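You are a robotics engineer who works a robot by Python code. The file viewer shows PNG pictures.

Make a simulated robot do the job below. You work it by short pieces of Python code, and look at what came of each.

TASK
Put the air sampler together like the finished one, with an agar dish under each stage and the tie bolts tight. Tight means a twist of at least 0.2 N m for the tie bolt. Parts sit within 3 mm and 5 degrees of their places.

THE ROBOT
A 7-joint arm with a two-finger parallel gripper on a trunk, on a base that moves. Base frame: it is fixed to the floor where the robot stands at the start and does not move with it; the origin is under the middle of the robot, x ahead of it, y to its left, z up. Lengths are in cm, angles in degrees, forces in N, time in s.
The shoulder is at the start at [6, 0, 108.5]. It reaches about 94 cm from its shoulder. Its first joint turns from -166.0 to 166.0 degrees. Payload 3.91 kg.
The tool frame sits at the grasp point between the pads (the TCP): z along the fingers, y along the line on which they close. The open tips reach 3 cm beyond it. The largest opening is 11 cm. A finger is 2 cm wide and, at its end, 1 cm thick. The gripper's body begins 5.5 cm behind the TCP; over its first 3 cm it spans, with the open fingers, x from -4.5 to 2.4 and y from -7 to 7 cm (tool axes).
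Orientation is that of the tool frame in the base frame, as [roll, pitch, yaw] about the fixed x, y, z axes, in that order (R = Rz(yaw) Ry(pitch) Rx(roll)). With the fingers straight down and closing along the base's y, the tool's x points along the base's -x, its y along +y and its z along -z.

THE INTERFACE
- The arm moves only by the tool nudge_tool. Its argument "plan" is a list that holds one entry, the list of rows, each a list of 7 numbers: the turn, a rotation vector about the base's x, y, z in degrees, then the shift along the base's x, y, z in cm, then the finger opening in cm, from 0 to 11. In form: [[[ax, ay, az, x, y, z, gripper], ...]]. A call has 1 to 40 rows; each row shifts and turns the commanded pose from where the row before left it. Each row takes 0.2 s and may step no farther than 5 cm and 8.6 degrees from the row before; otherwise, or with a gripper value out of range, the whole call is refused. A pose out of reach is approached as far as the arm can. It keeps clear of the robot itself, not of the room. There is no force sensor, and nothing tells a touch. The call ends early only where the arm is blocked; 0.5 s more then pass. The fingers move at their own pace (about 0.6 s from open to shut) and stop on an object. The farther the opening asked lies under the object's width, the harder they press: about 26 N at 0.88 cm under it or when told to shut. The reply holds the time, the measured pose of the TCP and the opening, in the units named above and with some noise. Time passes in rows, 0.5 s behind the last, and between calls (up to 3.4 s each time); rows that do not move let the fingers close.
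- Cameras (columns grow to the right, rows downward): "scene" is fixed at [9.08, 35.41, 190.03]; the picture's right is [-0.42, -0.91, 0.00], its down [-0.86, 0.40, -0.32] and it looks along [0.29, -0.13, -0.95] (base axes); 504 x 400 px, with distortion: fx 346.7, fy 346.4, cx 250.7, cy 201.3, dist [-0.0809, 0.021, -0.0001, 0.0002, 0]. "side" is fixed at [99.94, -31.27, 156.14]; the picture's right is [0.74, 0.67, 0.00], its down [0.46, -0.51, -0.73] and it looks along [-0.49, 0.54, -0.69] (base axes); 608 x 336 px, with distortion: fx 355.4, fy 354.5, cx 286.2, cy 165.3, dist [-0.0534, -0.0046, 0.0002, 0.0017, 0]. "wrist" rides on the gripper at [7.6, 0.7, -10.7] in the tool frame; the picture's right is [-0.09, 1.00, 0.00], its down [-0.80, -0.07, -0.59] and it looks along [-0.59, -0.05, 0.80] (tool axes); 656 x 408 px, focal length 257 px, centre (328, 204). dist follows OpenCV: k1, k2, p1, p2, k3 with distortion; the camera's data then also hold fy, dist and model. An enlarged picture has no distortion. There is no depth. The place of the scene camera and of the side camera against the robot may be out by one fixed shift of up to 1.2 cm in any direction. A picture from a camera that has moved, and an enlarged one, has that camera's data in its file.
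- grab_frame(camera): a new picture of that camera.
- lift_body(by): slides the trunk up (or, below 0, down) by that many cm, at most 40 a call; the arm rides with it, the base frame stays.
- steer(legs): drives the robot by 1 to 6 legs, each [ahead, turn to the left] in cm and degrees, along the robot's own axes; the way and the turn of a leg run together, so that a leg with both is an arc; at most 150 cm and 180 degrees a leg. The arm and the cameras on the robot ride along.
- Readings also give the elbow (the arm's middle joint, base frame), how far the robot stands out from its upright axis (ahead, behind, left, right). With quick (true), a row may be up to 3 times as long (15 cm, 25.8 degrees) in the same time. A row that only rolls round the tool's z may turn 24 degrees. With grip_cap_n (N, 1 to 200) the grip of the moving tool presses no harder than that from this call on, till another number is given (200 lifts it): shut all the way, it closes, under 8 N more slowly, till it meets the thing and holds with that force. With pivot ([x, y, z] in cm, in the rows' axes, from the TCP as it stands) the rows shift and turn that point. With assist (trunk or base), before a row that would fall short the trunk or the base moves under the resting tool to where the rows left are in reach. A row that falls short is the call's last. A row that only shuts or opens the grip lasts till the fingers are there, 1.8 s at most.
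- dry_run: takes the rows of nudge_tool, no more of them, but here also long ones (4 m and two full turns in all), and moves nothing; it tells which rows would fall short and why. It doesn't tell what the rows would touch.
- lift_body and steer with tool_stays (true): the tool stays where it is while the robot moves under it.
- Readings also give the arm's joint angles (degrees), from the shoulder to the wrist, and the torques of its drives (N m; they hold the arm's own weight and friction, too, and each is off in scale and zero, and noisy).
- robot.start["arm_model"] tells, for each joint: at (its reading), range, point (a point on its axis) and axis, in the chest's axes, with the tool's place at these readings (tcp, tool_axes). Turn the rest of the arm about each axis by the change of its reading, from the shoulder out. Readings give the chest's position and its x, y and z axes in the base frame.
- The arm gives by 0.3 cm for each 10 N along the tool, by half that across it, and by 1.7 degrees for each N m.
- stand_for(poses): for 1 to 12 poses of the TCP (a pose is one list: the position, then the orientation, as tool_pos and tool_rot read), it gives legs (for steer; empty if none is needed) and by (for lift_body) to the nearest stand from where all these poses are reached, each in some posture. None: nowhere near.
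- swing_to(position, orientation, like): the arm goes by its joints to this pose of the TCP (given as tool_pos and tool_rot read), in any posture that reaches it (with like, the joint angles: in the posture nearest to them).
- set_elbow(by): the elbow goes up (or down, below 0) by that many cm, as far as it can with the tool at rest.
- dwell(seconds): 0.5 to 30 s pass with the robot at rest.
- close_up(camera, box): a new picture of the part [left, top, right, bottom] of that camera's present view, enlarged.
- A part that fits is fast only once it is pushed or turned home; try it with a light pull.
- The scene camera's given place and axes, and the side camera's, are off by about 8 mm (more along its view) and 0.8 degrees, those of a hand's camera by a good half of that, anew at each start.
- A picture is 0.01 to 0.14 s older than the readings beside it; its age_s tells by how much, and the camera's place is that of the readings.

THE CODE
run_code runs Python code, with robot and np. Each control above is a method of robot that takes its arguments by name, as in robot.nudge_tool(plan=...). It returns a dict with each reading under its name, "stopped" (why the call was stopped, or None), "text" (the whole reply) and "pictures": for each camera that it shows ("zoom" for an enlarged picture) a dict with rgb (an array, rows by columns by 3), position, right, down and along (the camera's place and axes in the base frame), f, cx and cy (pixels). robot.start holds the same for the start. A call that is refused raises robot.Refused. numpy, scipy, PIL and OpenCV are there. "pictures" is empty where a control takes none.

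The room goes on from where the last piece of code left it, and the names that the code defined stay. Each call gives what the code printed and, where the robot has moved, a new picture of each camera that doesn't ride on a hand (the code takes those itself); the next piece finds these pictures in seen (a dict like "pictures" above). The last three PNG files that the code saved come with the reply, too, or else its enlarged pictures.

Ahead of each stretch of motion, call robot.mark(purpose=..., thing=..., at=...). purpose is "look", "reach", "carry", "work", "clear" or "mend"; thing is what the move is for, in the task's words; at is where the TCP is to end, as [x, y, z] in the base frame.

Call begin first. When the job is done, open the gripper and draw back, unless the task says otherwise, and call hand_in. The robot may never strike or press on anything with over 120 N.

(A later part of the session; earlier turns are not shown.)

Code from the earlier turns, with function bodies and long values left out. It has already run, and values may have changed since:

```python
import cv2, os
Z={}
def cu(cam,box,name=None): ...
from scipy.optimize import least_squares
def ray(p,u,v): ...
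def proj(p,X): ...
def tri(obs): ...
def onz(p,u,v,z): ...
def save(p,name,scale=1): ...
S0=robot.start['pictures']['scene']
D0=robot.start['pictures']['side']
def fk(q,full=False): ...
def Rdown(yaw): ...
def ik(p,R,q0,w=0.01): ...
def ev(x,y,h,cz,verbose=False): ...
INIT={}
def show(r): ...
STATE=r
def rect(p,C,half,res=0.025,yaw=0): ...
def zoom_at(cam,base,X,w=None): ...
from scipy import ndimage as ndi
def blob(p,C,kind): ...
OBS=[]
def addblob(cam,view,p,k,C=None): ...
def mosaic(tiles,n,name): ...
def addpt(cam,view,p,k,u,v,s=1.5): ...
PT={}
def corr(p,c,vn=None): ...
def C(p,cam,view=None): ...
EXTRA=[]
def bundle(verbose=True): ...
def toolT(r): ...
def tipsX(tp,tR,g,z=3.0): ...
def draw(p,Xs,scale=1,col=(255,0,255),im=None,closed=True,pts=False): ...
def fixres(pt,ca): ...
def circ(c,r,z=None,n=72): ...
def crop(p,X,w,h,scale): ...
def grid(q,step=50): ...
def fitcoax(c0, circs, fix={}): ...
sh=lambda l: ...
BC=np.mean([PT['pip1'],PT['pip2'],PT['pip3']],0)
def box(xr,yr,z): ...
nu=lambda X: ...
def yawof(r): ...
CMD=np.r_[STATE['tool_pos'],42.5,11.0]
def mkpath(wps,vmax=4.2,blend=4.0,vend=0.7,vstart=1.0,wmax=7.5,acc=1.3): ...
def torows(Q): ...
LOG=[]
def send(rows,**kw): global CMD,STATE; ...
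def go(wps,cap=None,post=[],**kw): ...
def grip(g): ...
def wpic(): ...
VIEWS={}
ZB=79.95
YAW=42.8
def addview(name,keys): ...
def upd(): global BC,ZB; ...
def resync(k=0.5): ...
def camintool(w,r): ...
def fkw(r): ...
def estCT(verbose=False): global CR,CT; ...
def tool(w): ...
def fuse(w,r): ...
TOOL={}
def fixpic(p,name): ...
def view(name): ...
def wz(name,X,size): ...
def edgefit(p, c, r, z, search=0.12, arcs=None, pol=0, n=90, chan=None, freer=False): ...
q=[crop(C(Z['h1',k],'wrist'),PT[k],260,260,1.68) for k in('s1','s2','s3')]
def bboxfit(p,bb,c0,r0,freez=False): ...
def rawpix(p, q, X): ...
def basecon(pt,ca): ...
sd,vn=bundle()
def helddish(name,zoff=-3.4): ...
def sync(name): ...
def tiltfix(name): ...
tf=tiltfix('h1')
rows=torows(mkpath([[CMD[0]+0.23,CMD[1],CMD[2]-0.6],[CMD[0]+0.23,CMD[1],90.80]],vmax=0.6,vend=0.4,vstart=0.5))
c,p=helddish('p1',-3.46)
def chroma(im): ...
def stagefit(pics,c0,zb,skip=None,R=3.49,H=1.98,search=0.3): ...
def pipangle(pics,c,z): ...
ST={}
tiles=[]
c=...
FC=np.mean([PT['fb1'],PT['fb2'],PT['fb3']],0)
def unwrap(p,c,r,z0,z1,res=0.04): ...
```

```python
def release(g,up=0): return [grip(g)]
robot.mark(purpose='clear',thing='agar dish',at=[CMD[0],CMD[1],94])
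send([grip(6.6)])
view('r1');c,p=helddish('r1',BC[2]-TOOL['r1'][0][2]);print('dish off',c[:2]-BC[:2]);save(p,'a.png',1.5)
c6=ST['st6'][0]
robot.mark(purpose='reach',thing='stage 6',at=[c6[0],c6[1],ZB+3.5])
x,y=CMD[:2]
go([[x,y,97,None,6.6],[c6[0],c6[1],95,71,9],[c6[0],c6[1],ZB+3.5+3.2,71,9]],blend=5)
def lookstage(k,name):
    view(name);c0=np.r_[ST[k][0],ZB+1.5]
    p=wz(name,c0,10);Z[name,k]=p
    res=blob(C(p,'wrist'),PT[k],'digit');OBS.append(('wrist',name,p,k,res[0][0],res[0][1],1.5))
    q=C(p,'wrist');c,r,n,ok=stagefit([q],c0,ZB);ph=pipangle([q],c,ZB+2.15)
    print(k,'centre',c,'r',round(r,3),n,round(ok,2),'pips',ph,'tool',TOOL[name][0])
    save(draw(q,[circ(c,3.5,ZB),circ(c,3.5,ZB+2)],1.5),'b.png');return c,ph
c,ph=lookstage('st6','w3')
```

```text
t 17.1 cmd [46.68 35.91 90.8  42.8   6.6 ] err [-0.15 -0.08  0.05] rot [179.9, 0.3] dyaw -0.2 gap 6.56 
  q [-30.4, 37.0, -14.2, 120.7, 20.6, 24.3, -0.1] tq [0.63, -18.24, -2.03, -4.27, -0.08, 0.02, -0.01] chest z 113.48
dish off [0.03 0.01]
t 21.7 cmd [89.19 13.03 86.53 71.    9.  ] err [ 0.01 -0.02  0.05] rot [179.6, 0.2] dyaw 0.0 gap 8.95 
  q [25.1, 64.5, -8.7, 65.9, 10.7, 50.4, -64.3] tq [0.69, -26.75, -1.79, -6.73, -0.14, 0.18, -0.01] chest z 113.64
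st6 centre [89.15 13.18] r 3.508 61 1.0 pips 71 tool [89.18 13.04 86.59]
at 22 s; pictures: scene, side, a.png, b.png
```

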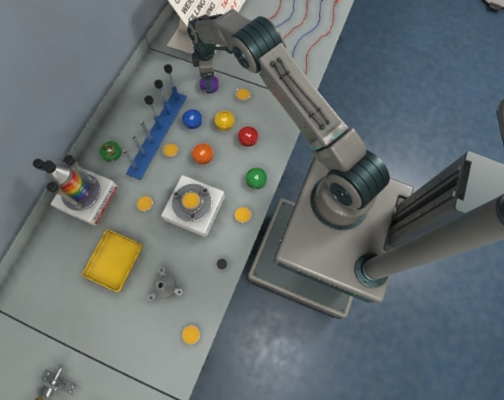

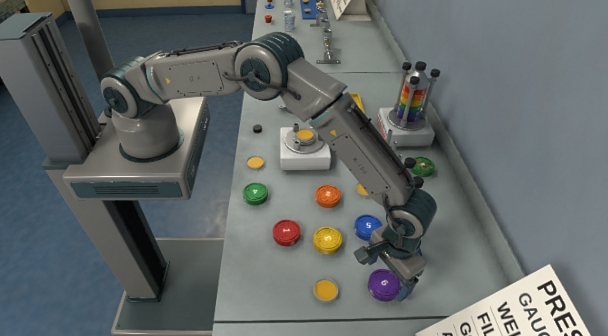

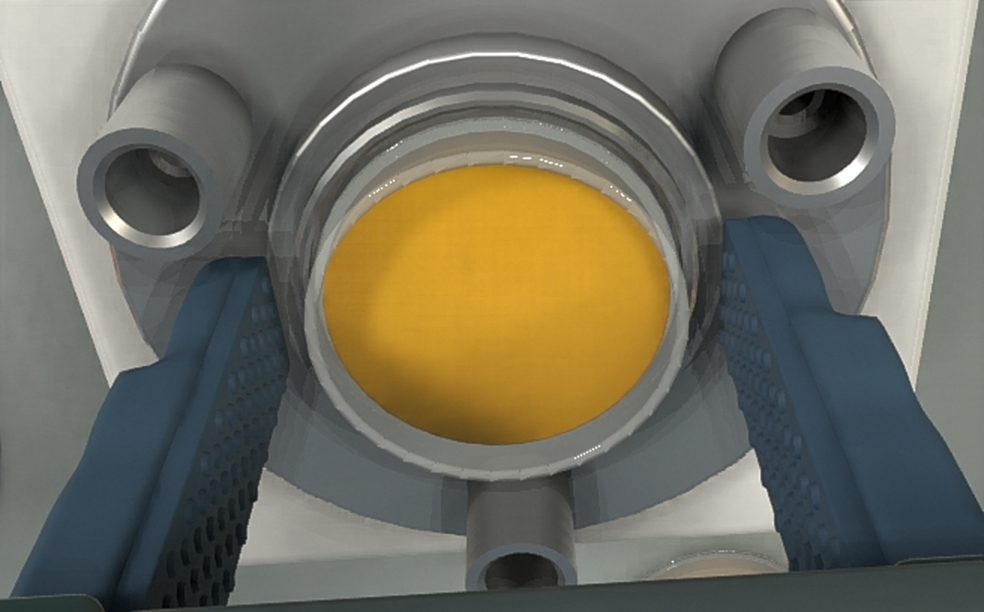

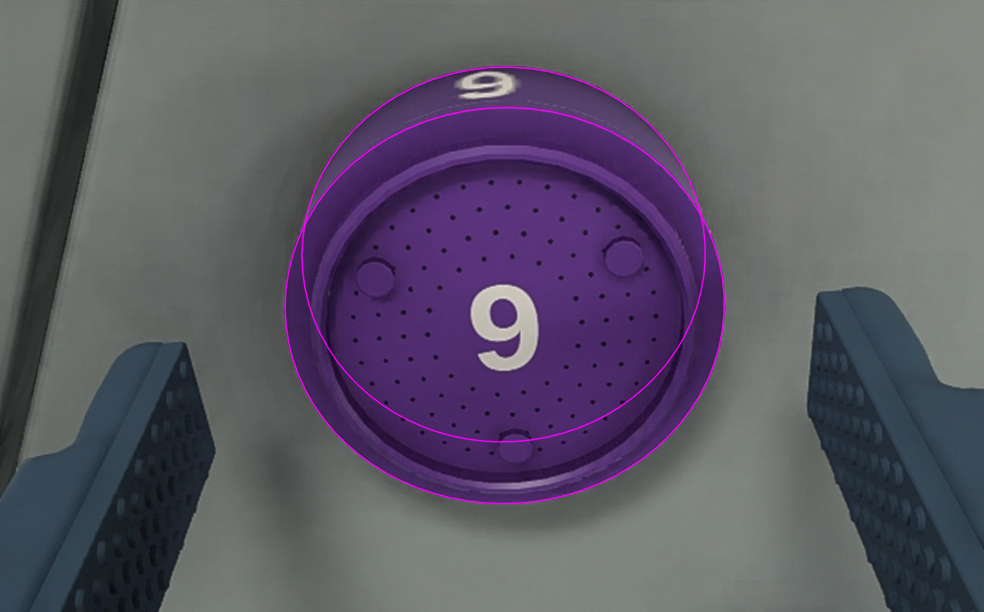

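```python
def gofix(name,wps,k=1.0,post=[],cap=None,**kw):
    sync(name);tf=tiltfix(name)*k
    rows=torows(mkpath(wps,**kw));n=min(3,len(rows))
    for i in range(n):rows[i][0]+=tf[0]/n;rows[i][1]+=tf[1]/n
    print('tilt fix',tf)
    return send(rows+post,**({'grip_cap_n':cap} if cap else {}))
gofix('w3',[[c[0],c[1],ZB+3.5,71,8.0]],k=0.5,cap=15,post=[grip(0)])
assert 6.6<STATE['finger_gap']<7.1
view('g2');GZ=TOOL['g2'][0][2]-ZB;print('grip height',GZ,TOOL['g2'][0])
robot.mark(purpose='carry',thing='stage 6',at=[BC[0],BC[1],BC[2]-0.1+GZ])
x,y=CMD[:2]
go([[x,y,94.5],[BC[0],BC[1],97,YAW],[BC[0],BC[1],BC[2]-0.1+GZ+1.9]],blend=5)
def heldstage(name,GZ):
    tp,tR=TOOL[name];zb=tp[2]-GZ
    p=C(wz(name,np.r_[tp[:2],zb+0.5],11),'wrist',name)
    c,r,n,ok=stagefit([p],tp,zb);print('held',c,'r',round(r,3),n,round(ok,2),'tool',tp,'pips',pipangle([p],c,zb+2.15))
    return c,zb,p
view('h2');c,zb,p=heldstage('h2',GZ)
save(draw(p,[circ(c,3.5,zb),circ(c,3.5,zb+2),circ(BC,3.5,BC[2]-0.1)]+[circ(PT[k],0.945) for k in('s1','s2','s3')],2),'a.png')
```

```text
tilt fix [-0.18 -0.11 -0.  ]
t 23.8 cmd [89.15 13.18 83.33 71.    0.  ] err [-0.24  0.   -0.01] rot [180.0, 0.2] dyaw 0.1 gap 6.97 
  q [24.1, 67.9, -10.2, 64.9, 12.9, 48.1, -65.3] tq [0.44, -26.31, -2.15, -6.91, -0.11, 0.03, 0.05] chest z 113.6
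grip height 3.5484058310291005 [89.02 13.26 83.38]
t 28.2 cmd [46.65 35.88 92.69 42.8   0.  ] err [-0.02 -0.06 -0.09] rot [179.7, 0.0] dyaw 0.1 gap 6.97 
  q [-31.5, 34.6, -15.8, 120.8, 20.6, 27.0, -0.6] tq [0.67, -18.12, -1.97, -4.8, -0.06, 0.06, -0.06] chest z 113.46
held [46.54 35.81] r 3.501 49 1.0 tool [46.59 35.84 92.62] pips 44
at 28 s; pictures: scene, side, a.png
```

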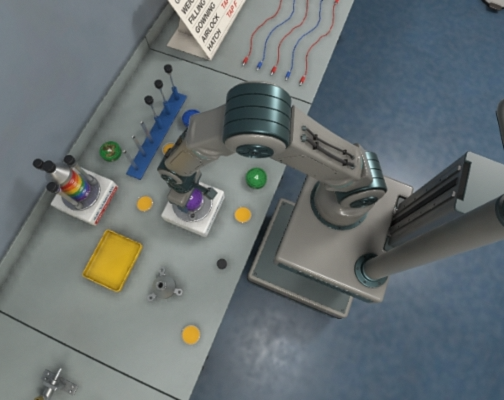

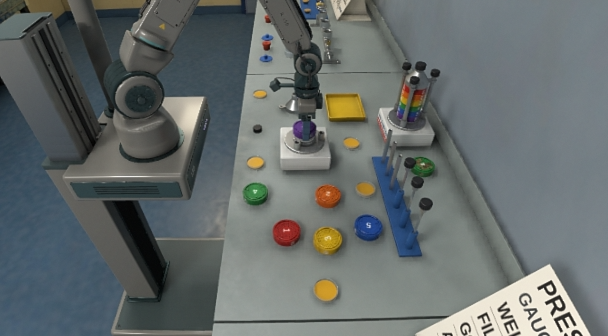

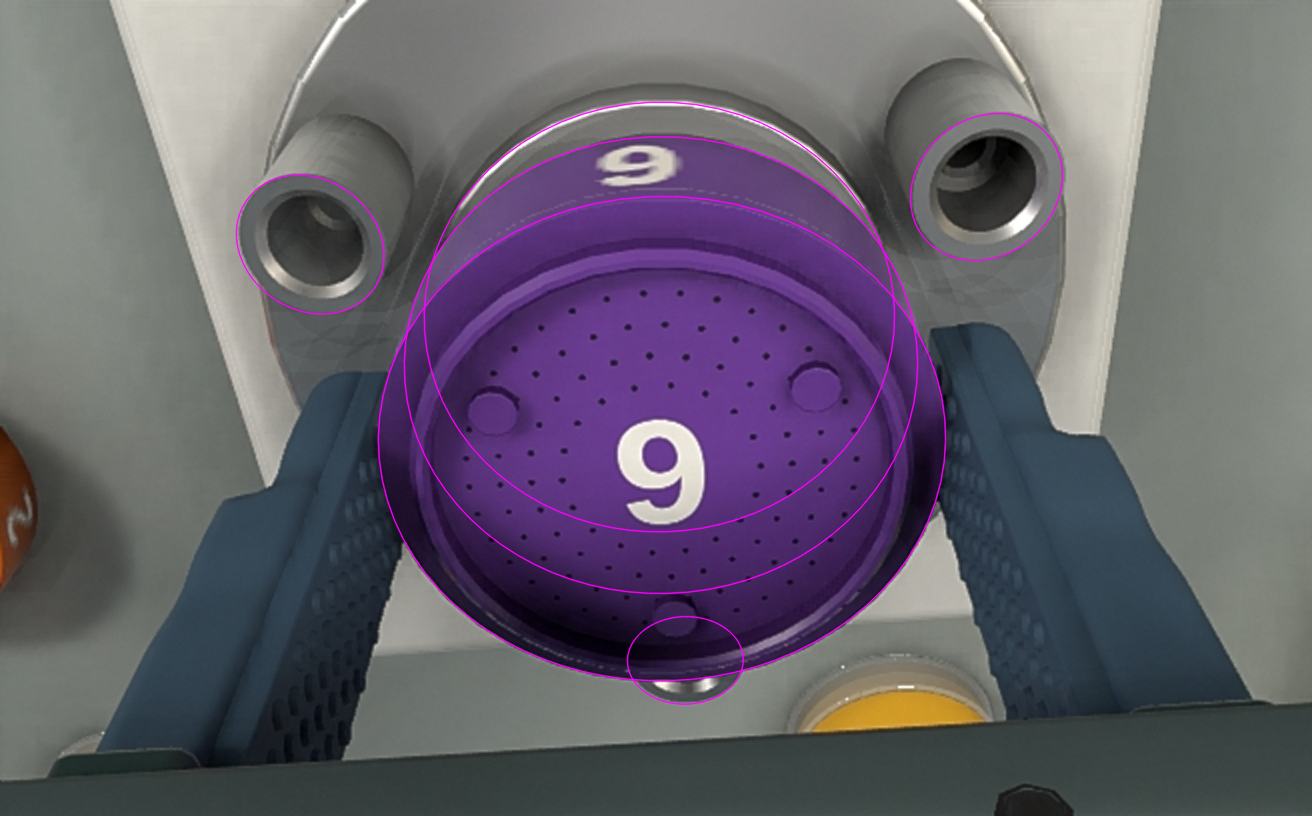

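```python
ZS=BC[2]-0.1
def lower(name,shift,z,dyaw=0,k=0.5):
    sync(name);x,y=CMD[0]+shift[0],CMD[1]+shift[1]
    return gofix(name,[[x,y,CMD[2]-0.45,CMD[3]+dyaw],[x,y,z]],k=k,vmax=0.6,vend=0.35,vstart=0.45,blend=0.3)
lower('h2',BC[:2]-c,ZS+GZ,-0.7)
view('p2');c,zb,p=heldstage('p2',GZ);print(zb,c-BC[:2])
save(p,'a.png',1.5)
ps=C(cu('side',[280,112,330,150]),'side')
save(draw(ps,[circ(BC,3.5,ZS),circ(BC,3.5,ZS+2)],2),'b.png')
```

```text
tilt fix [-0.11 -0.1  -0.  ]
t 29.3 cmd [46.7  35.91 90.79 42.1   0.  ] err [ 0.08  0.1  -0.1 ] rot [-179.9, 0.0] dyaw -0.2 gap 6.97 
  q [-31.0, 37.3, -15.1, 120.3, 21.4, 24.9, -0.2] tq [1.25, -18.73, -2.44, -5.12, -0.09, -0.07, -0.02] chest z 113.46
held [46.74 35.9 ] r 3.501 49 1.0 tool [46.76 35.94 90.75] pips 42
87.20442478762939 [0.09 0.02]
at 29 s; pictures: scene, side, a.png, b.png
```

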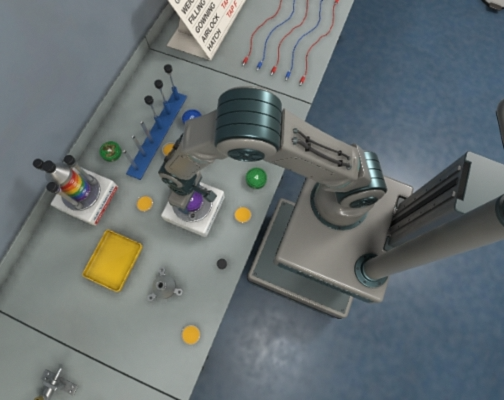

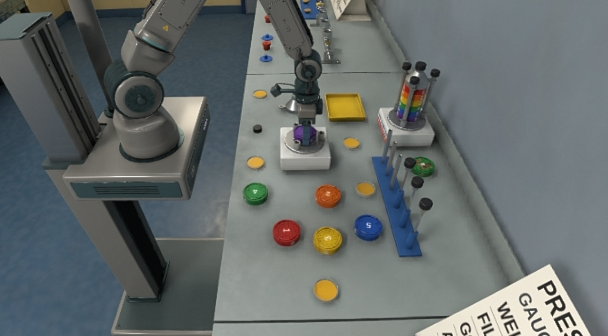

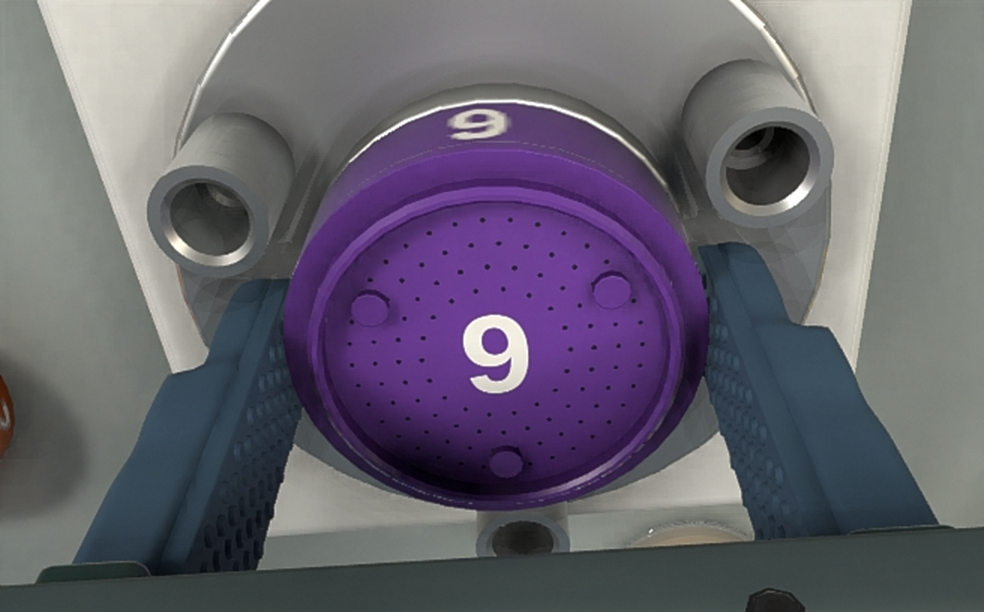

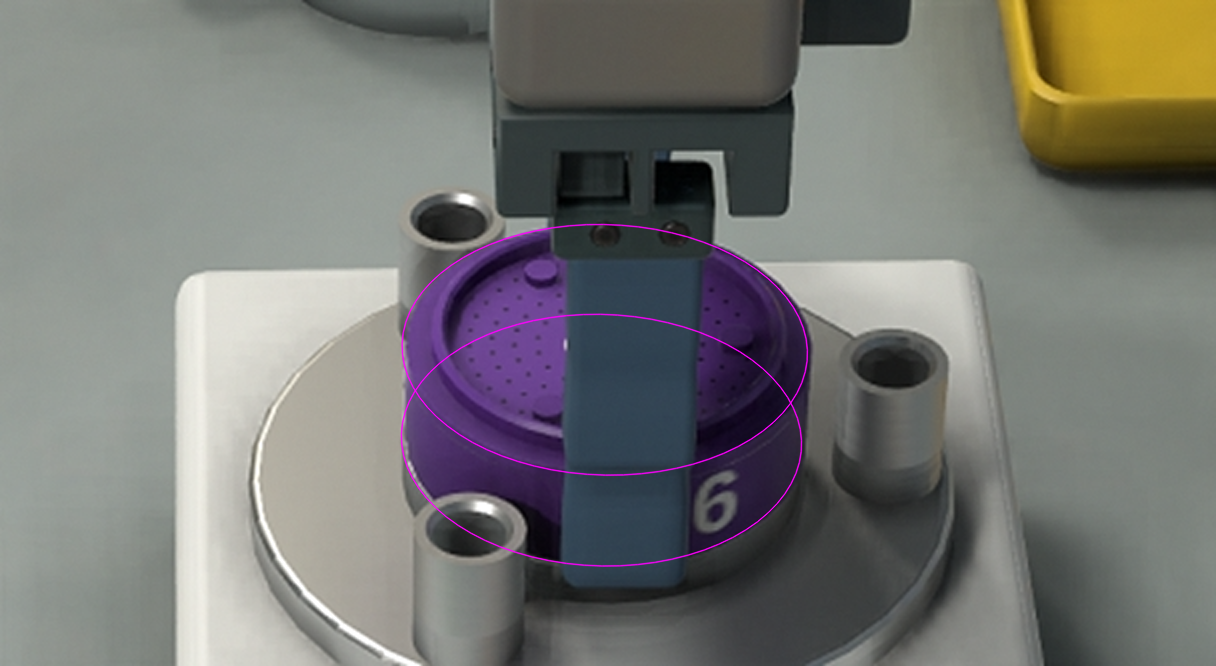

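```python
S0c=C(S0,'scene')
print('tray',[nu(onz(S0c,u/2.5,v/2.5,ZB+1.5)).round(1) for u,v in[(275,575),(355,615),(297,728),(208,687)]])
print('box',[nu(onz(S0c,u/2.5,v/2.5,ZB+5.8)).round(1) for u,v in[(457,438),(561,483),(510,585),(403,538)]])
print('model box',[nu(onz(S0c,u/2.5,v/2.5,ZB+5.8)).round(1) for u,v in[(287,457),(230,553),(130,508)]])
robot.mark(purpose='work',thing='stage 6',at=[CMD[0],CMD[1],CMD[2]-0.15])
send([[0,0,0,-0.03,0,-0.15,0]])
view('p2b');print(TOOL['p2b'][0])
robot.mark(purpose='clear',thing='stage 6',at=[CMD[0],CMD[1],95])
send([grip(7.9)])
def checkstage(name,zb):
    view(name);p=C(wz(name,np.r_[BC[:2],zb+0.5],11),'wrist',name)
    c,r,n,ok=stagefit([p],BC,zb);print('placed',c-BC[:2],'r',round(r,3),n,round(ok,2),'pips',pipangle([p],c,zb+2.15));return c,p
c,p=checkstage('r2',ZS)
def todish(k,name,ztr,yaw=YAW,zl=None):
    d=PT[k];robot.mark(purpose='reach',thing='agar dish',at=[d[0],d[1],ZB+3.42])
    x,y=CMD[:2]
    go([[x,y,ztr],[d[0],d[1],zl or ztr-1,yaw,7.3],[d[0],d[1],ZB+3.42+2.5,yaw,7.3]],blend=4.5)
    view(name);p=wz(name,d,9);Z[name,k]=p
    q=C(p,'wrist');res=blob(q,d,'agar');OBS.append(('wrist',name,p,k,res[0][0],res[0][1],1.5))
    c=onz(q,*res[0],ZB+0.84);print(k,c,'tool',TOOL[name][0],'area',round(res[1],1))
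    save(draw(q,[circ(c,2.72,ZB+1.22),circ(c,2.72,ZB+0.04)],1.5),'b.png');return c
c=todish('dD','w4',96.5)
```

```text
tray [array([80.2, 11.9, 81.3]), array([68.4, 12.4, 81.3]), array([68.5, 27.5, 81.3]), array([81. , 27.5, 81.3])]
box [array([ 65.5, -12.7,  85.6]), array([ 50.7, -12.1,  85.6]), array([51.2,  2.2, 85.6]), array([65.8,  1.9, 85.6])]
model box [array([84.5, -2. , 85.6]), array([84.8, 11.9, 85.6]), array([99.8, 11.8, 85.6])]
t 29.6 cmd [46.67 35.91 90.64 42.1   0.  ] err [0.11 0.11 0.04] rot [-179.8, 0.0] dyaw -0.2 gap 6.97 
  q [-31.0, 37.3, -15.1, 120.3, 21.4, 24.8, -0.2] tq [-0.06, -17.78, -2.08, -4.58, -0.05, -0.05, 0.07] chest z 113.46
[46.77 35.96 90.75]
t 30.2 cmd [46.67 35.91 90.64 42.1   7.9 ] err [ 0.07  0.06 -0.  ] rot [-179.8, 0.1] dyaw -0.2 gap 7.89 
  q [-31.1, 37.3, -15.1, 120.5, 21.5, 24.7, -0.1] tq [-0.18, -17.18, -2.26, -4.84, -0.05, 0.08, 0.06] chest z 113.46
placed [ 0.01 -0.07] r 3.458 60 1.0 pips 42
t 33.1 cmd [54.93 50.26 85.75 42.8   7.3 ] err [0.02 0.02 0.07] rot [-179.8, 0.2] dyaw 0.0 gap 7.35 
  q [-28.4, 58.6, -16.0, 82.8, 20.4, 41.4, 4.1] tq [0.01, -24.99, -3.12, -5.78, -0.09, 0.07, -0.02] chest z 113.42
dD [54.83 50.16 80.67] tool [54.93 50.25 85.78] area 18.8
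at 33 s; pictures: scene, side, b.png
```

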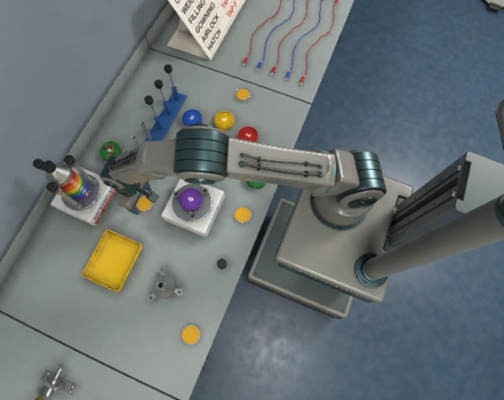

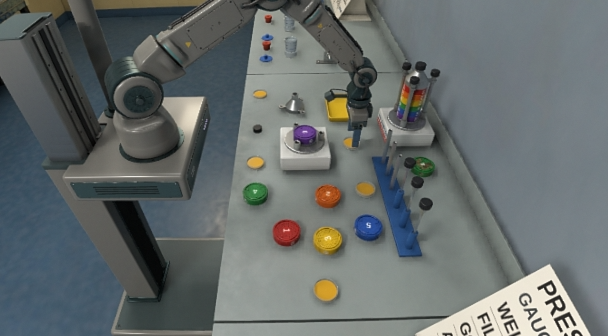

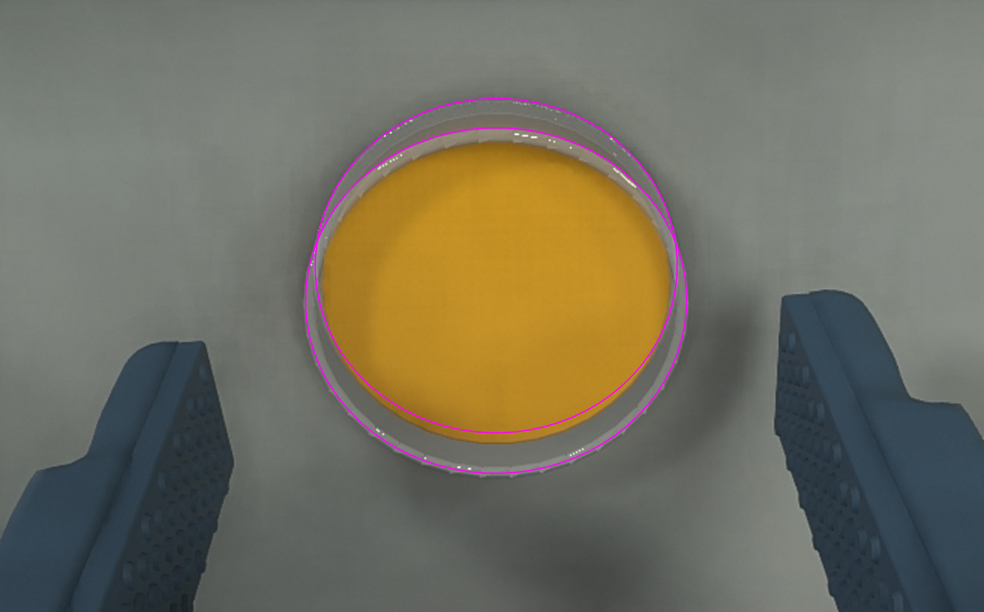

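```python
def stackcheck(n,fname='c.png'):
    ps=C(cu('side',[255,100,356,156]),'side');pc=C(cu('scene',[155,168,239,234]),'scene')
    zb=ZS+2*(n-1)
    a=crop(ps,np.r_[BC[:2],ZS+n],300,260,2.2);b=crop(pc,np.r_[BC[:2],ZS+n],300,260,2.2)
    save(np.hstack([draw(a,[circ(BC,3.5,zb+2)[::1]]),draw(b,[circ(BC,3.5,zb+2)])]),fname)
    return ps,pc
ps,pc=stackcheck(1)
for dz in(-0.15,0,0.15): print(dz,stagefit([ps],BC,ZS+dz),stagefit([pc],BC,ZS+dz))
def carrydish(name,c,n,ztr,tag,yaw=YAW,tgt=None):
    # n: number of stages under the dish
    global GZ
    gofix(name,[[c[0],c[1],ZB+3.42,None,6.4]],k=0.5,cap=12,post=[grip(0)])
    assert 5.15<STATE['finger_gap']<5.55
    view('g'+tag);GZ=TOOL['g'+tag][0][2]-ZB;print('grip height',GZ)
    t=BC if tgt is None else tgt
    zt=BC[2]+2*n+GZ
    robot.mark(purpose='carry',thing='agar dish',at=[t[0],t[1],zt])
    x,y=CMD[:2]
    go([[x,y,ztr],[t[0],t[1],ztr,yaw],[t[0],t[1],zt+1.3]],blend=4)
    return overdish('h'+tag,n)
def overdish(name,n):
    view(name);c,p=helddish(name,-GZ)
    zb=ZS+2*(n-1)
    p=C(wz(name,np.r_[BC[:2],zb+2],11),'wrist',name)
    cs,r,m,ok=stagefit([p],BC,zb)
    print('dish',c,'tool',TOOL[name][0],'stage',cs-BC[:2],round(r,3),m,round(ok,2),'shift',cs-c[:2])
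    save(draw(p,[circ(c,2.72,c[2]+0.38),circ(cs,3.5,zb+2),circ(cs,3.02,zb+2.3)]+[circ(PT[k],0.945) for k in('s1','s3')],1.5),'a.png')
    return cs-c[:2]
shift=carrydish('w4',c,1,97,'3')
```

```text
-0.15 (array([46.59, 36.  ]), np.float64(3.5090802806227632), 59, 0.8983050847457628) (array([46.79, 35.89]), np.float64(3.503438004597467), 62, 0.9516129032258065)
0 (array([46.71, 35.85]), np.float64(3.5000822129945717), 59, 0.864406779661017) (array([46.74, 35.89]), np.float64(3.49941803785711), 62, 0.967741935483871)
0.15 (array([46.82, 35.71]), np.float64(3.4854206112031214), 59, 0.9152542372881356) (array([46.68, 35.89]), np.float64(3.490387322440504), 62, 0.9354838709677419)
tilt fix [0.02 0.13 0.  ]
t 35.3 cmd [54.83 50.16 83.25 42.8   0.  ] err [-0.09  0.17 -0.05] rot [-179.7, 0.2] dyaw 0.0 gap 5.4 
  q [-28.0, 61.3, -15.2, 82.0, 20.8, 39.4, 4.0] tq [0.48, -24.7, -2.99, -5.7, -0.09, 0.08, -0.03] chest z 113.42
grip height 3.419816364743184
t 38.1 cmd [46.65 35.88 94.06 42.8   0.  ] err [ 0.06 -0.04 -0.01] rot [-179.7, 0.2] dyaw 0.0 gap 5.4 
  q [-32.9, 32.8, -17.2, 120.6, 18.6, 29.0, 1.6] tq [-0.09, -18.07, -1.95, -4.85, -0.11, 0.08, 0.04] chest z 113.31
dish [46.6  35.82 91.47] tool [46.61 35.84 94.05] stage [-0.03 -0.13] 3.457 35 0.71 shift [ 0.01 -0.07]
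at 38 s; pictures: scene, side, c.png, a.png
```

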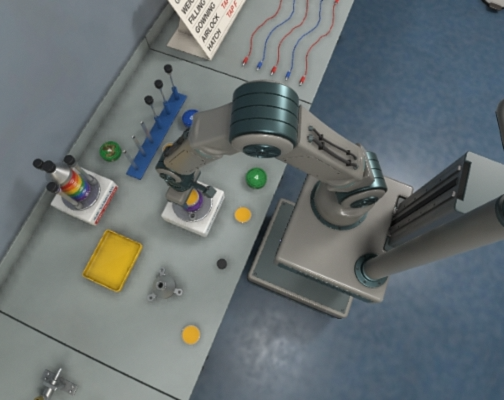

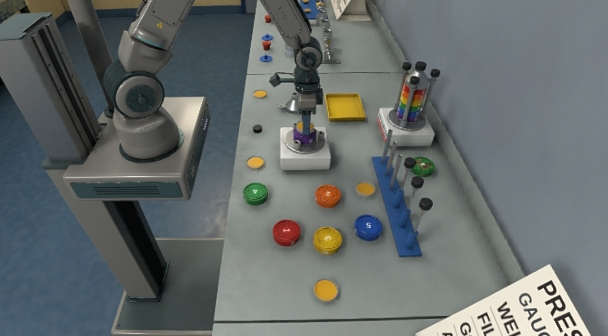

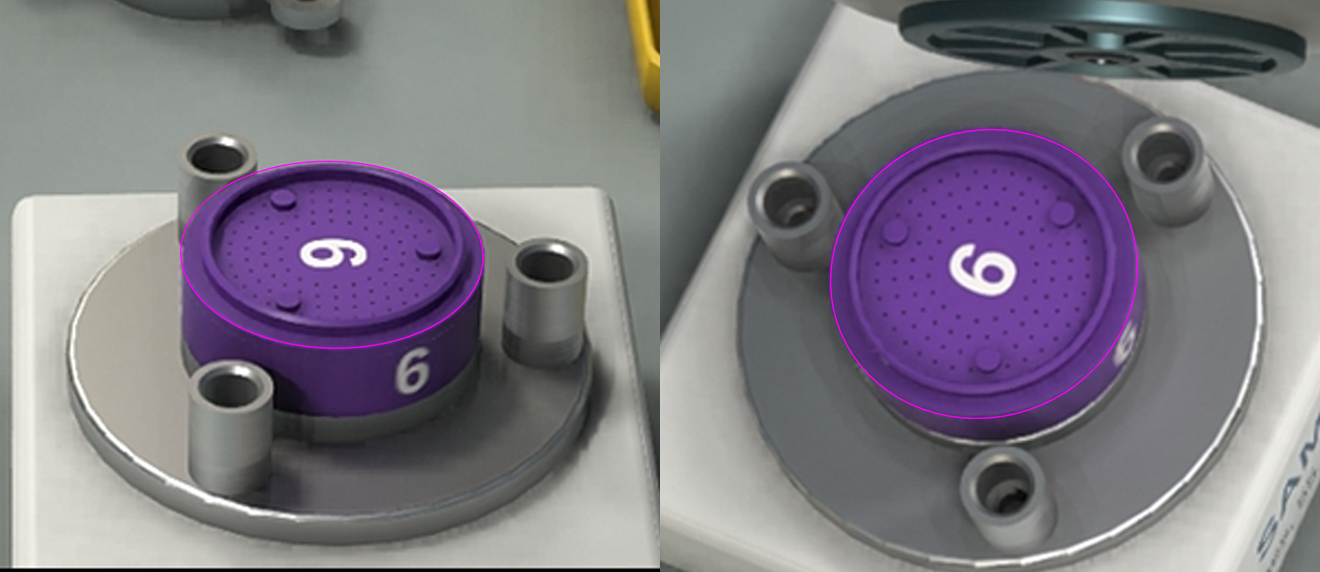

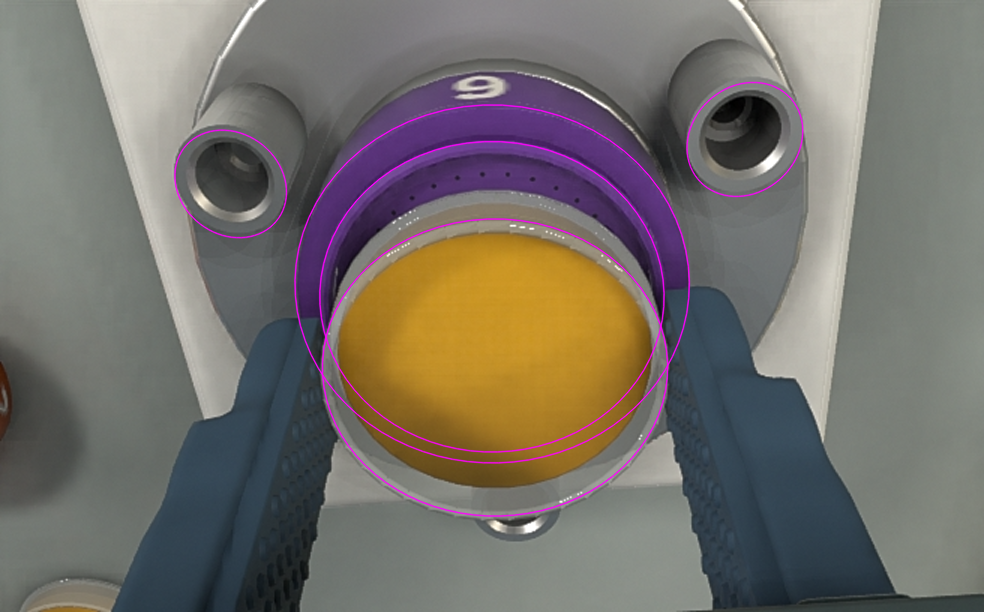

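```python
def setdish(name,shift,n,tag):
    lower(name,shift,BC[2]+2*n+GZ+0.02)
    view('p'+tag);tp=TOOL['p'+tag][0];print('dish bottom',tp[2]-GZ,'seat',BC[2]+2*n)
    c,p=helddish('p'+tag,-GZ);print('dish off',c[:2]-BC[:2])
    assert abs(tp[2]-GZ-BC[2]-2*n)<0.2 and np.linalg.norm(c[:2]-BC[:2])<0.25
    robot.mark(purpose='clear',thing='agar dish',at=[CMD[0],CMD[1],CMD[2]+4])
    send([grip(6.6)])
    view('r'+tag);c,p=helddish('r'+tag,BC[2]+2*n-TOOL['r'+tag][0][2]);print('released, dish off',c[:2]-BC[:2]);save(p,'a.png',1.5)
def tostage(k,name,yaw,ztr,zl=None):
    c0=ST[k][0];robot.mark(purpose='reach',thing='stage '+k[2],at=[c0[0],c0[1],ZB+3.5])
    x,y=CMD[:2]
    go([[x,y,ztr],[c0[0],c0[1],zl or ztr-2,yaw,8.8],[c0[0],c0[1],ZB+3.5+2.8,yaw,8.8]],blend=4.5)
    return lookstage(k,name)
setdish('h3',[0.03,-0.02],1,'3')
c,ph=tostage('st5','w5',50,98)
stackcheck(1);
```

```text
tilt fix [0.05 0.15 0.  ]
t 39.1 cmd [46.64 35.82 92.78 42.8   0.  ] err [0.09 0.19 0.05] rot [179.9, 0.0] dyaw -0.1 gap 5.4 
  q [-31.4, 34.3, -15.7, 120.6, 19.7, 27.4, 0.4] tq [-0.05, -17.07, -2.22, -4.8, -0.17, 0.16, 0.03] chest z 113.32
dish bottom 89.37630799634677 seat 89.34473241702449
dish off [-0.05 -0.02]
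t 39.6 cmd [46.64 35.82 92.78 42.8   6.6 ] err [ 0.05 -0.02 -0.02] rot [179.9, 0.0] dyaw -0.1 gap 6.58 
  q [-31.3, 34.3, -15.7, 120.6, 19.7, 27.5, 0.3] tq [0.44, -17.64, -1.94, -4.65, -0.08, 0.04, -0.04] chest z 113.31
released, dish off [-0.07 -0.07]
t 43.3 cmd [77.73 24.31 86.13 50.    8.8 ] err [ 0.2   0.13 -0.12] rot [179.7, -0.2] dyaw -0.1 gap 8.74 
  q [6.8, 56.9, -14.1, 85.6, 18.6, 40.2, -36.5] tq [0.28, -24.71, -2.56, -5.74, -0.08, -0.01, 0.02] chest z 113.34
st5 centre [77.64 24.3 ] r 3.475 61 1.0 pips 59 tool [77.88 24.37 85.99]
at 43 s; pictures: scene, side, a.png, b.png, c.png
```

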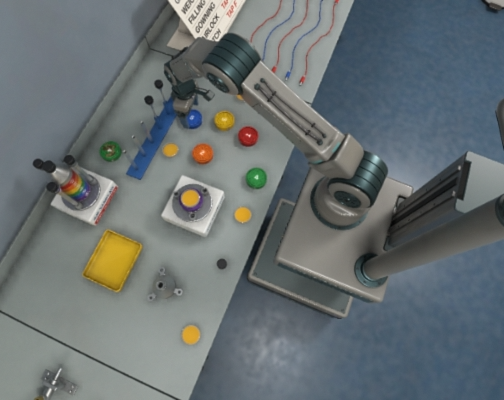

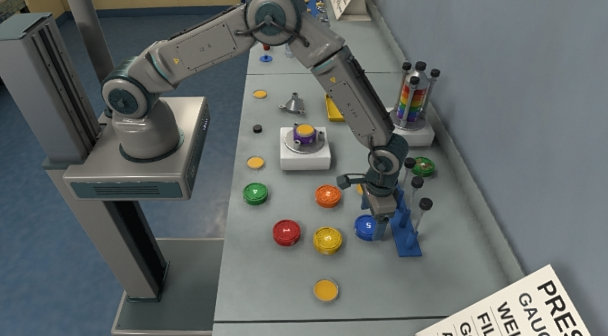

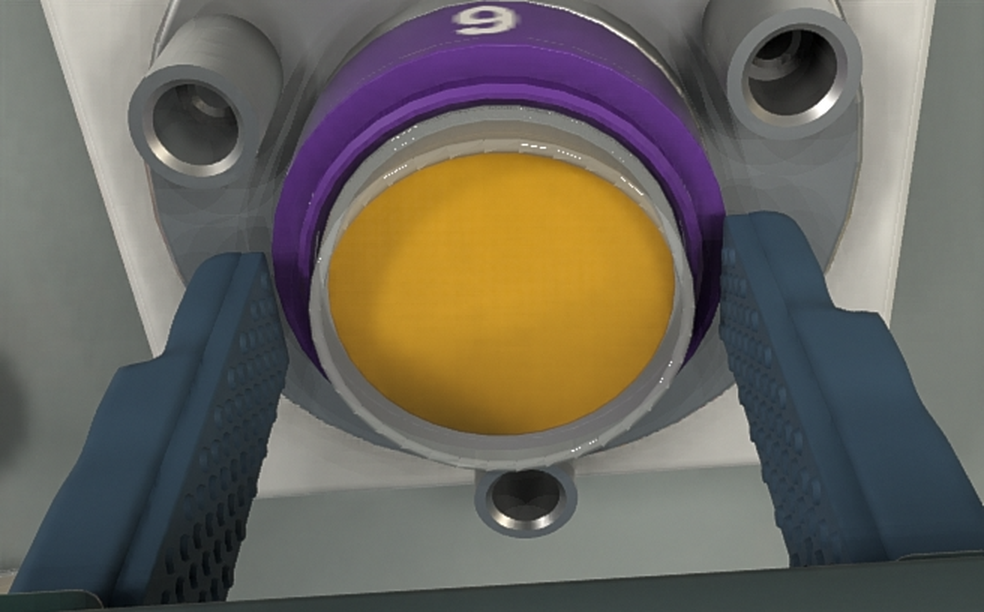

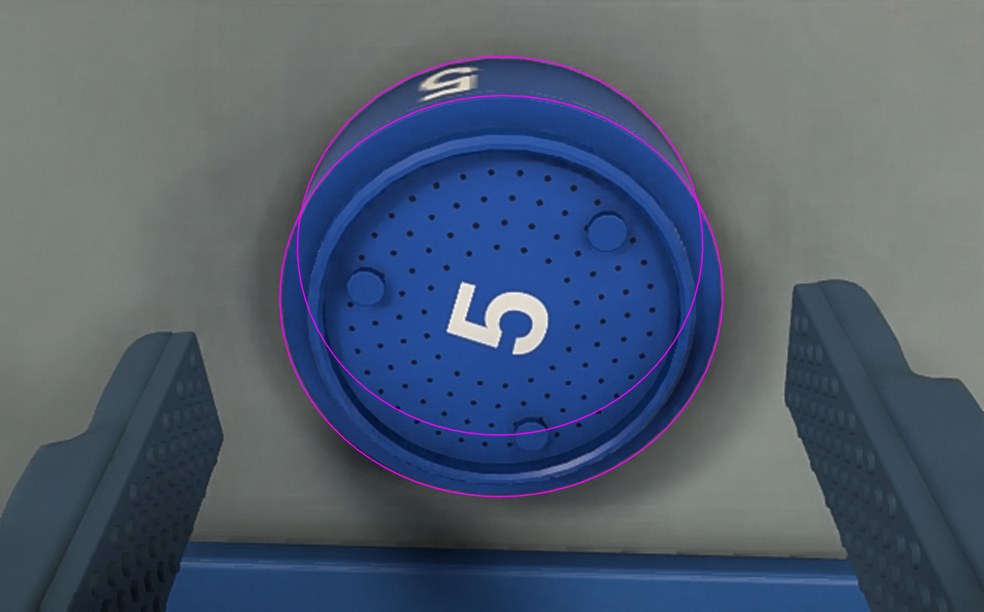

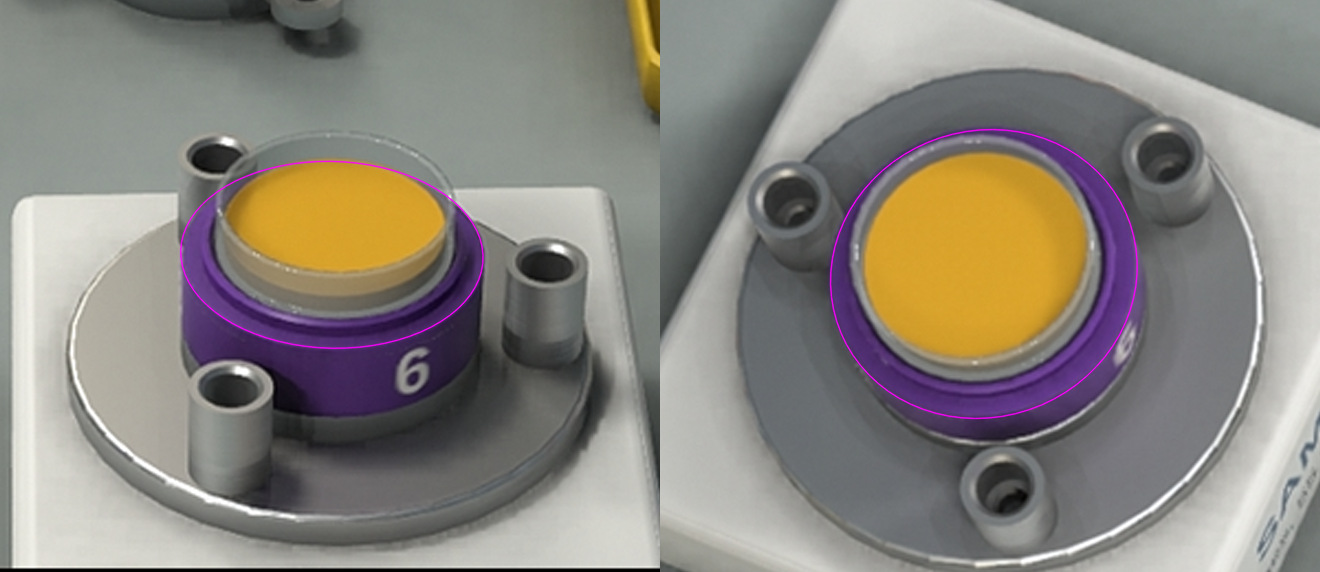

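```python
from scipy.optimize import minimize
def gradim(p,s=1.0):
    f=cv2.GaussianBlur(np.asarray(p['rgb']).astype(np.float32),(0,0),s)
    return cv2.Sobel(f,cv2.CV_32F,1,0)/8,cv2.Sobel(f,cv2.CV_32F,0,1)/8
def circscore(p,G,cs,cap=6.0):
    sc=0
    for c,r,arcs in cs:
        a=np.linspace(0,360,72,endpoint=False)
        if arcs is not None:a=np.array([t for t in a if any((t-a0)%360<=(a1-a0)%360 for a0,a1 in arcs)])
        a=np.radians(a)
        X=np.c_[c[0]+r*np.cos(a),c[1]+r*np.sin(a),np.full(len(a),c[2])]
        X2=np.c_[c[0]+r*np.cos(a+.01),c[1]+r*np.sin(a+.01),np.full(len(a),c[2])]
        uv=proj(p,X);t=proj(p,X2)-uv;t/=np.linalg.norm(t,axis=1)[:,None];uv=uv.astype(np.float32)
        gx=cv2.remap(G[0],uv[None,:,0],uv[None,:,1],cv2.INTER_LINEAR)[0];gy=cv2.remap(G[1],uv[None,:,0],uv[None,:,1],cv2.INTER_LINEAR)[0]
        g=np.linalg.norm(gx*t[:,1:2]-gy*t[:,0:1],axis=1)
        sc+=np.tanh(g/cap).sum()
    return sc
def fitmodel(items,rng=0.25,step=0.03,dz=False,cap=6.0):
    # items: [(pic,[(centre,r,arcs),..])]; finds the common shift
    Gs=[gradim(p) for p,_ in items]
    def f(d):
        d=np.r_[d,0][:3]
        return -sum(circscore(p,G,[(np.array(c)+d,r,a) for c,r,a in cs],cap) for (p,cs),G in zip(items,Gs))
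    g=np.arange(-rng,rng+1e-6,step)
    best=min(((f([a,b]),a,b) for a in g for b in g))
    x0=np.array(list(best[1:])+([0] if dz else []))
    s=minimize(f,x0,method='Nelder-Mead',options=dict(xatol=0.002,fatol=0.01,initial_simplex=np.vstack([x0,x0+0.03*np.eye(len(x0))])))
    n=sum(72 if a is None else sum(((a1-a0)%360)/5 for a0,a1 in a) for _,cs in items for c,r,a in cs)
    return s.x,-s.fun/n
def sockoff(name,dz=True):
    it=[(C(wz(name,PT[k],4),'wrist',name),[(PT[k],0.945,None),(PT[k],0.73,None)]) for k in('s1','s3')]
    d,sc=fitmodel(it,dz=dz);return d,sc
def carrystage(k,name,c,ph,n,ztr,tag):
    # n: number of stages already on the base
    global GZ,OFF
    gofix(name,[[c[0],c[1],ZB+3.5,None,7.9]],k=0.5,cap=15,post=[grip(0)])
    assert 6.7<STATE['finger_gap']<7.1
    view('g'+tag);GZ=TOOL['g'+tag][0][2]-ZB
    c,zb,p=heldstage('g'+tag,GZ);tp,tR=TOOL['g'+tag];OFF=tR.T@(np.r_[c,zb]-tp);print('in hand',OFF)
    ph=pipangle([p],c,zb+2.15);yaw=CMD[3]+(42.8-ph+60)%120-60
    zt=ZS+2*n+GZ
    robot.mark(purpose='carry',thing='stage '+k[2],at=[BC[0],BC[1],zt])
    x,y=CMD[:2]
    go([[x,y,ztr],[BC[0],BC[1],ztr,yaw],[BC[0],BC[1],zt+1.9]],blend=4)
    return overstage('h'+tag,n)
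def overstage(name,n):
    view(name);tp,tR=TOOL[name];c=tp+tR@OFF
    d,sc=sockoff(name);print('sockets seen off by',d,round(sc,2))
    t=BC+d;shift=t[:2]-c[:2];print('held',c,'shift',shift)
    p=C(wz(name,np.r_[BC[:2],ZS+2*n],12),'wrist',name)
    save(draw(p,[circ(c,3.5),circ(c,3.5,c[2]+2),circ(t,3.5,ZS+2*n+d[2]),circ(t,3.5,ZS+2*n-2+d[2])]+[circ(PT[k]+d,0.945) for k in('s1','s3')],2),'a.png')
    return shift,d
shift,d=carrystage('st5','w5',c,ph,1,98,'4')
```

```text
tilt fix [ 0.01 -0.19  0.  ]
t 45.2 cmd [77.64 24.3  83.33 50.    0.  ] err [-0.18  0.05  0.07] rot [-180.0, -0.2] dyaw -0.2 gap 6.94 
  q [7.1, 59.4, -13.3, 85.7, 18.9, 37.4, -36.5] tq [-0.13, -23.79, -2.76, -6.19, -0.13, 0.08, 0.04] chest z 113.34
held [77.46 24.25] r 3.468 64 0.92 tool [77.47 24.26 83.39] pips 59
in hand [-0.    0.    3.56]
t 49.0 cmd [46.65 35.88 94.71 33.8   0.  ] err [-0.09  0.13  0.12] rot [-179.9, 0.2] dyaw -0.2 gap 0.01 
  q [-34.9, 32.2, -19.6, 120.5, 20.3, 30.5, 9.1] tq [0.79, -16.98, -2.48, -4.85, -0.05, 0.05, -0.04] chest z 113.31
sockets seen off by [-0.09  0.   -0.09] 0.85
held [46.53 35.91 91.21] shift [ 0.03 -0.03]
at 49 s; pictures: scene, side, a.png
```

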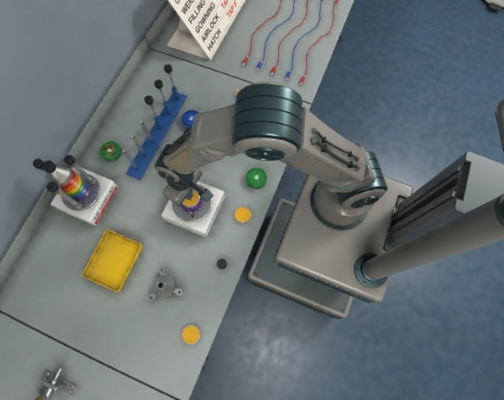

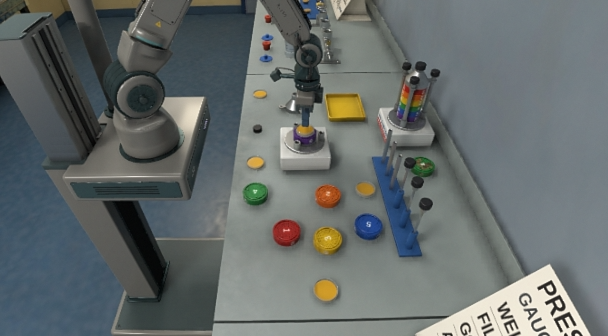

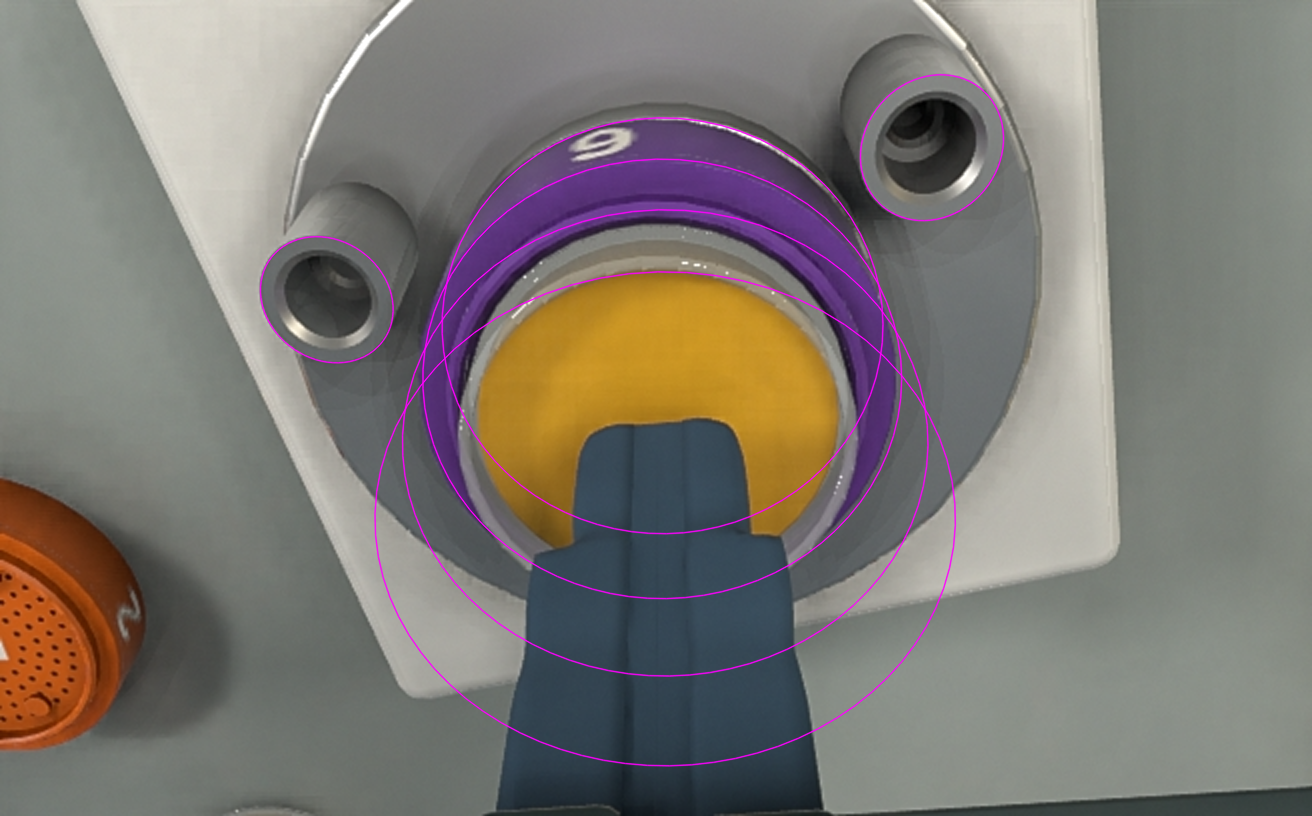

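```python
save(VIEWS['g4'][0],'a.png',2)
n1=zoom_at('side',D0,PT['st5']);n2=zoom_at('scene',S0,PT['st5'])
a=[crop(C(p,c),PT['st5'],300,260,1.7) for p,c in((INIT['st5','side'],'side'),(n1,'side'),(INIT['st5','scene'],'scene'),(n2,'scene'))]
save(np.vstack([np.hstack([a[0]['rgb'],a[1]['rgb']]),np.hstack([a[2]['rgb'],a[3]['rgb']])]),'b.png')
print(stagefit([C(n1,'side')],PT['st5'],ZB,search=0.6),ST['st5'])
print(LOG[-2][1]['text']);print(LOG[-1][1]['text'])
```

```text
(array([77.61, 24.59]), np.float64(3.5187527342564517), 65, 0.8923076923076924) (array([77.73, 24.31]), 58)
time: 45.2
tool_pos: [77.46, 24.35, 83.4]
tool_rot: [-180.0, -0.2, -130.2]
finger_gap: 6.94
joint angles: [7.1, 59.4, -13.3, 85.7, 18.9, 37.4, -36.5]
joint torques: [-0.13, -23.79, -2.76, -6.19, -0.13, 0.08, 0.04]
elbow: [54.28, 17.7, 129.52]
joints allow a turn about the tool's z of: [240.0, -190.0]
trunk travel left (down, up): [-58.0, 3.0]
robot x, y, heading: [21.48, -5.6, 42.5]
stands out: [67.7, 25.0, 26.5, 25.8]
chest position: [21.35, -5.66, 113.34]
chest axes: [[0.7378, 0.675, 0.0], [-0.675, 0.7378, 0.0], [0.0, 0.0, 1.0]]
time: 49.0
tool_pos: [46.56, 36.01, 94.83]
tool_rot: [-179.9, 0.2, -146.4]
finger_gap: 0.01
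joint angles: [-34.9, 32.2, -19.6, 120.5, 20.3, 30.5, 9.1]
joint torques: [0.79, -16.98, -2.48, -4.85, -0.05, 0.05, -0.04]
elbow: [32.24, 21.04, 143.7]
joints allow a turn about the tool's z of: [200.0, -260.0]
trunk travel left (down, up): [-58.0, 3.0]
robot x, y, heading: [21.48, -5.6, 42.4]
stands out: [51.3, 25.0, 26.5, 25.8]
chest position: [21.34, -5.63, 113.31]
chest axes: [[0.7379, 0.6749, -0.0001], [-0.6749, 0.7379, -0.0002], [-0.0001, 0.0003, 1.0]]
at 49 s; pictures: a.png, b.png
```

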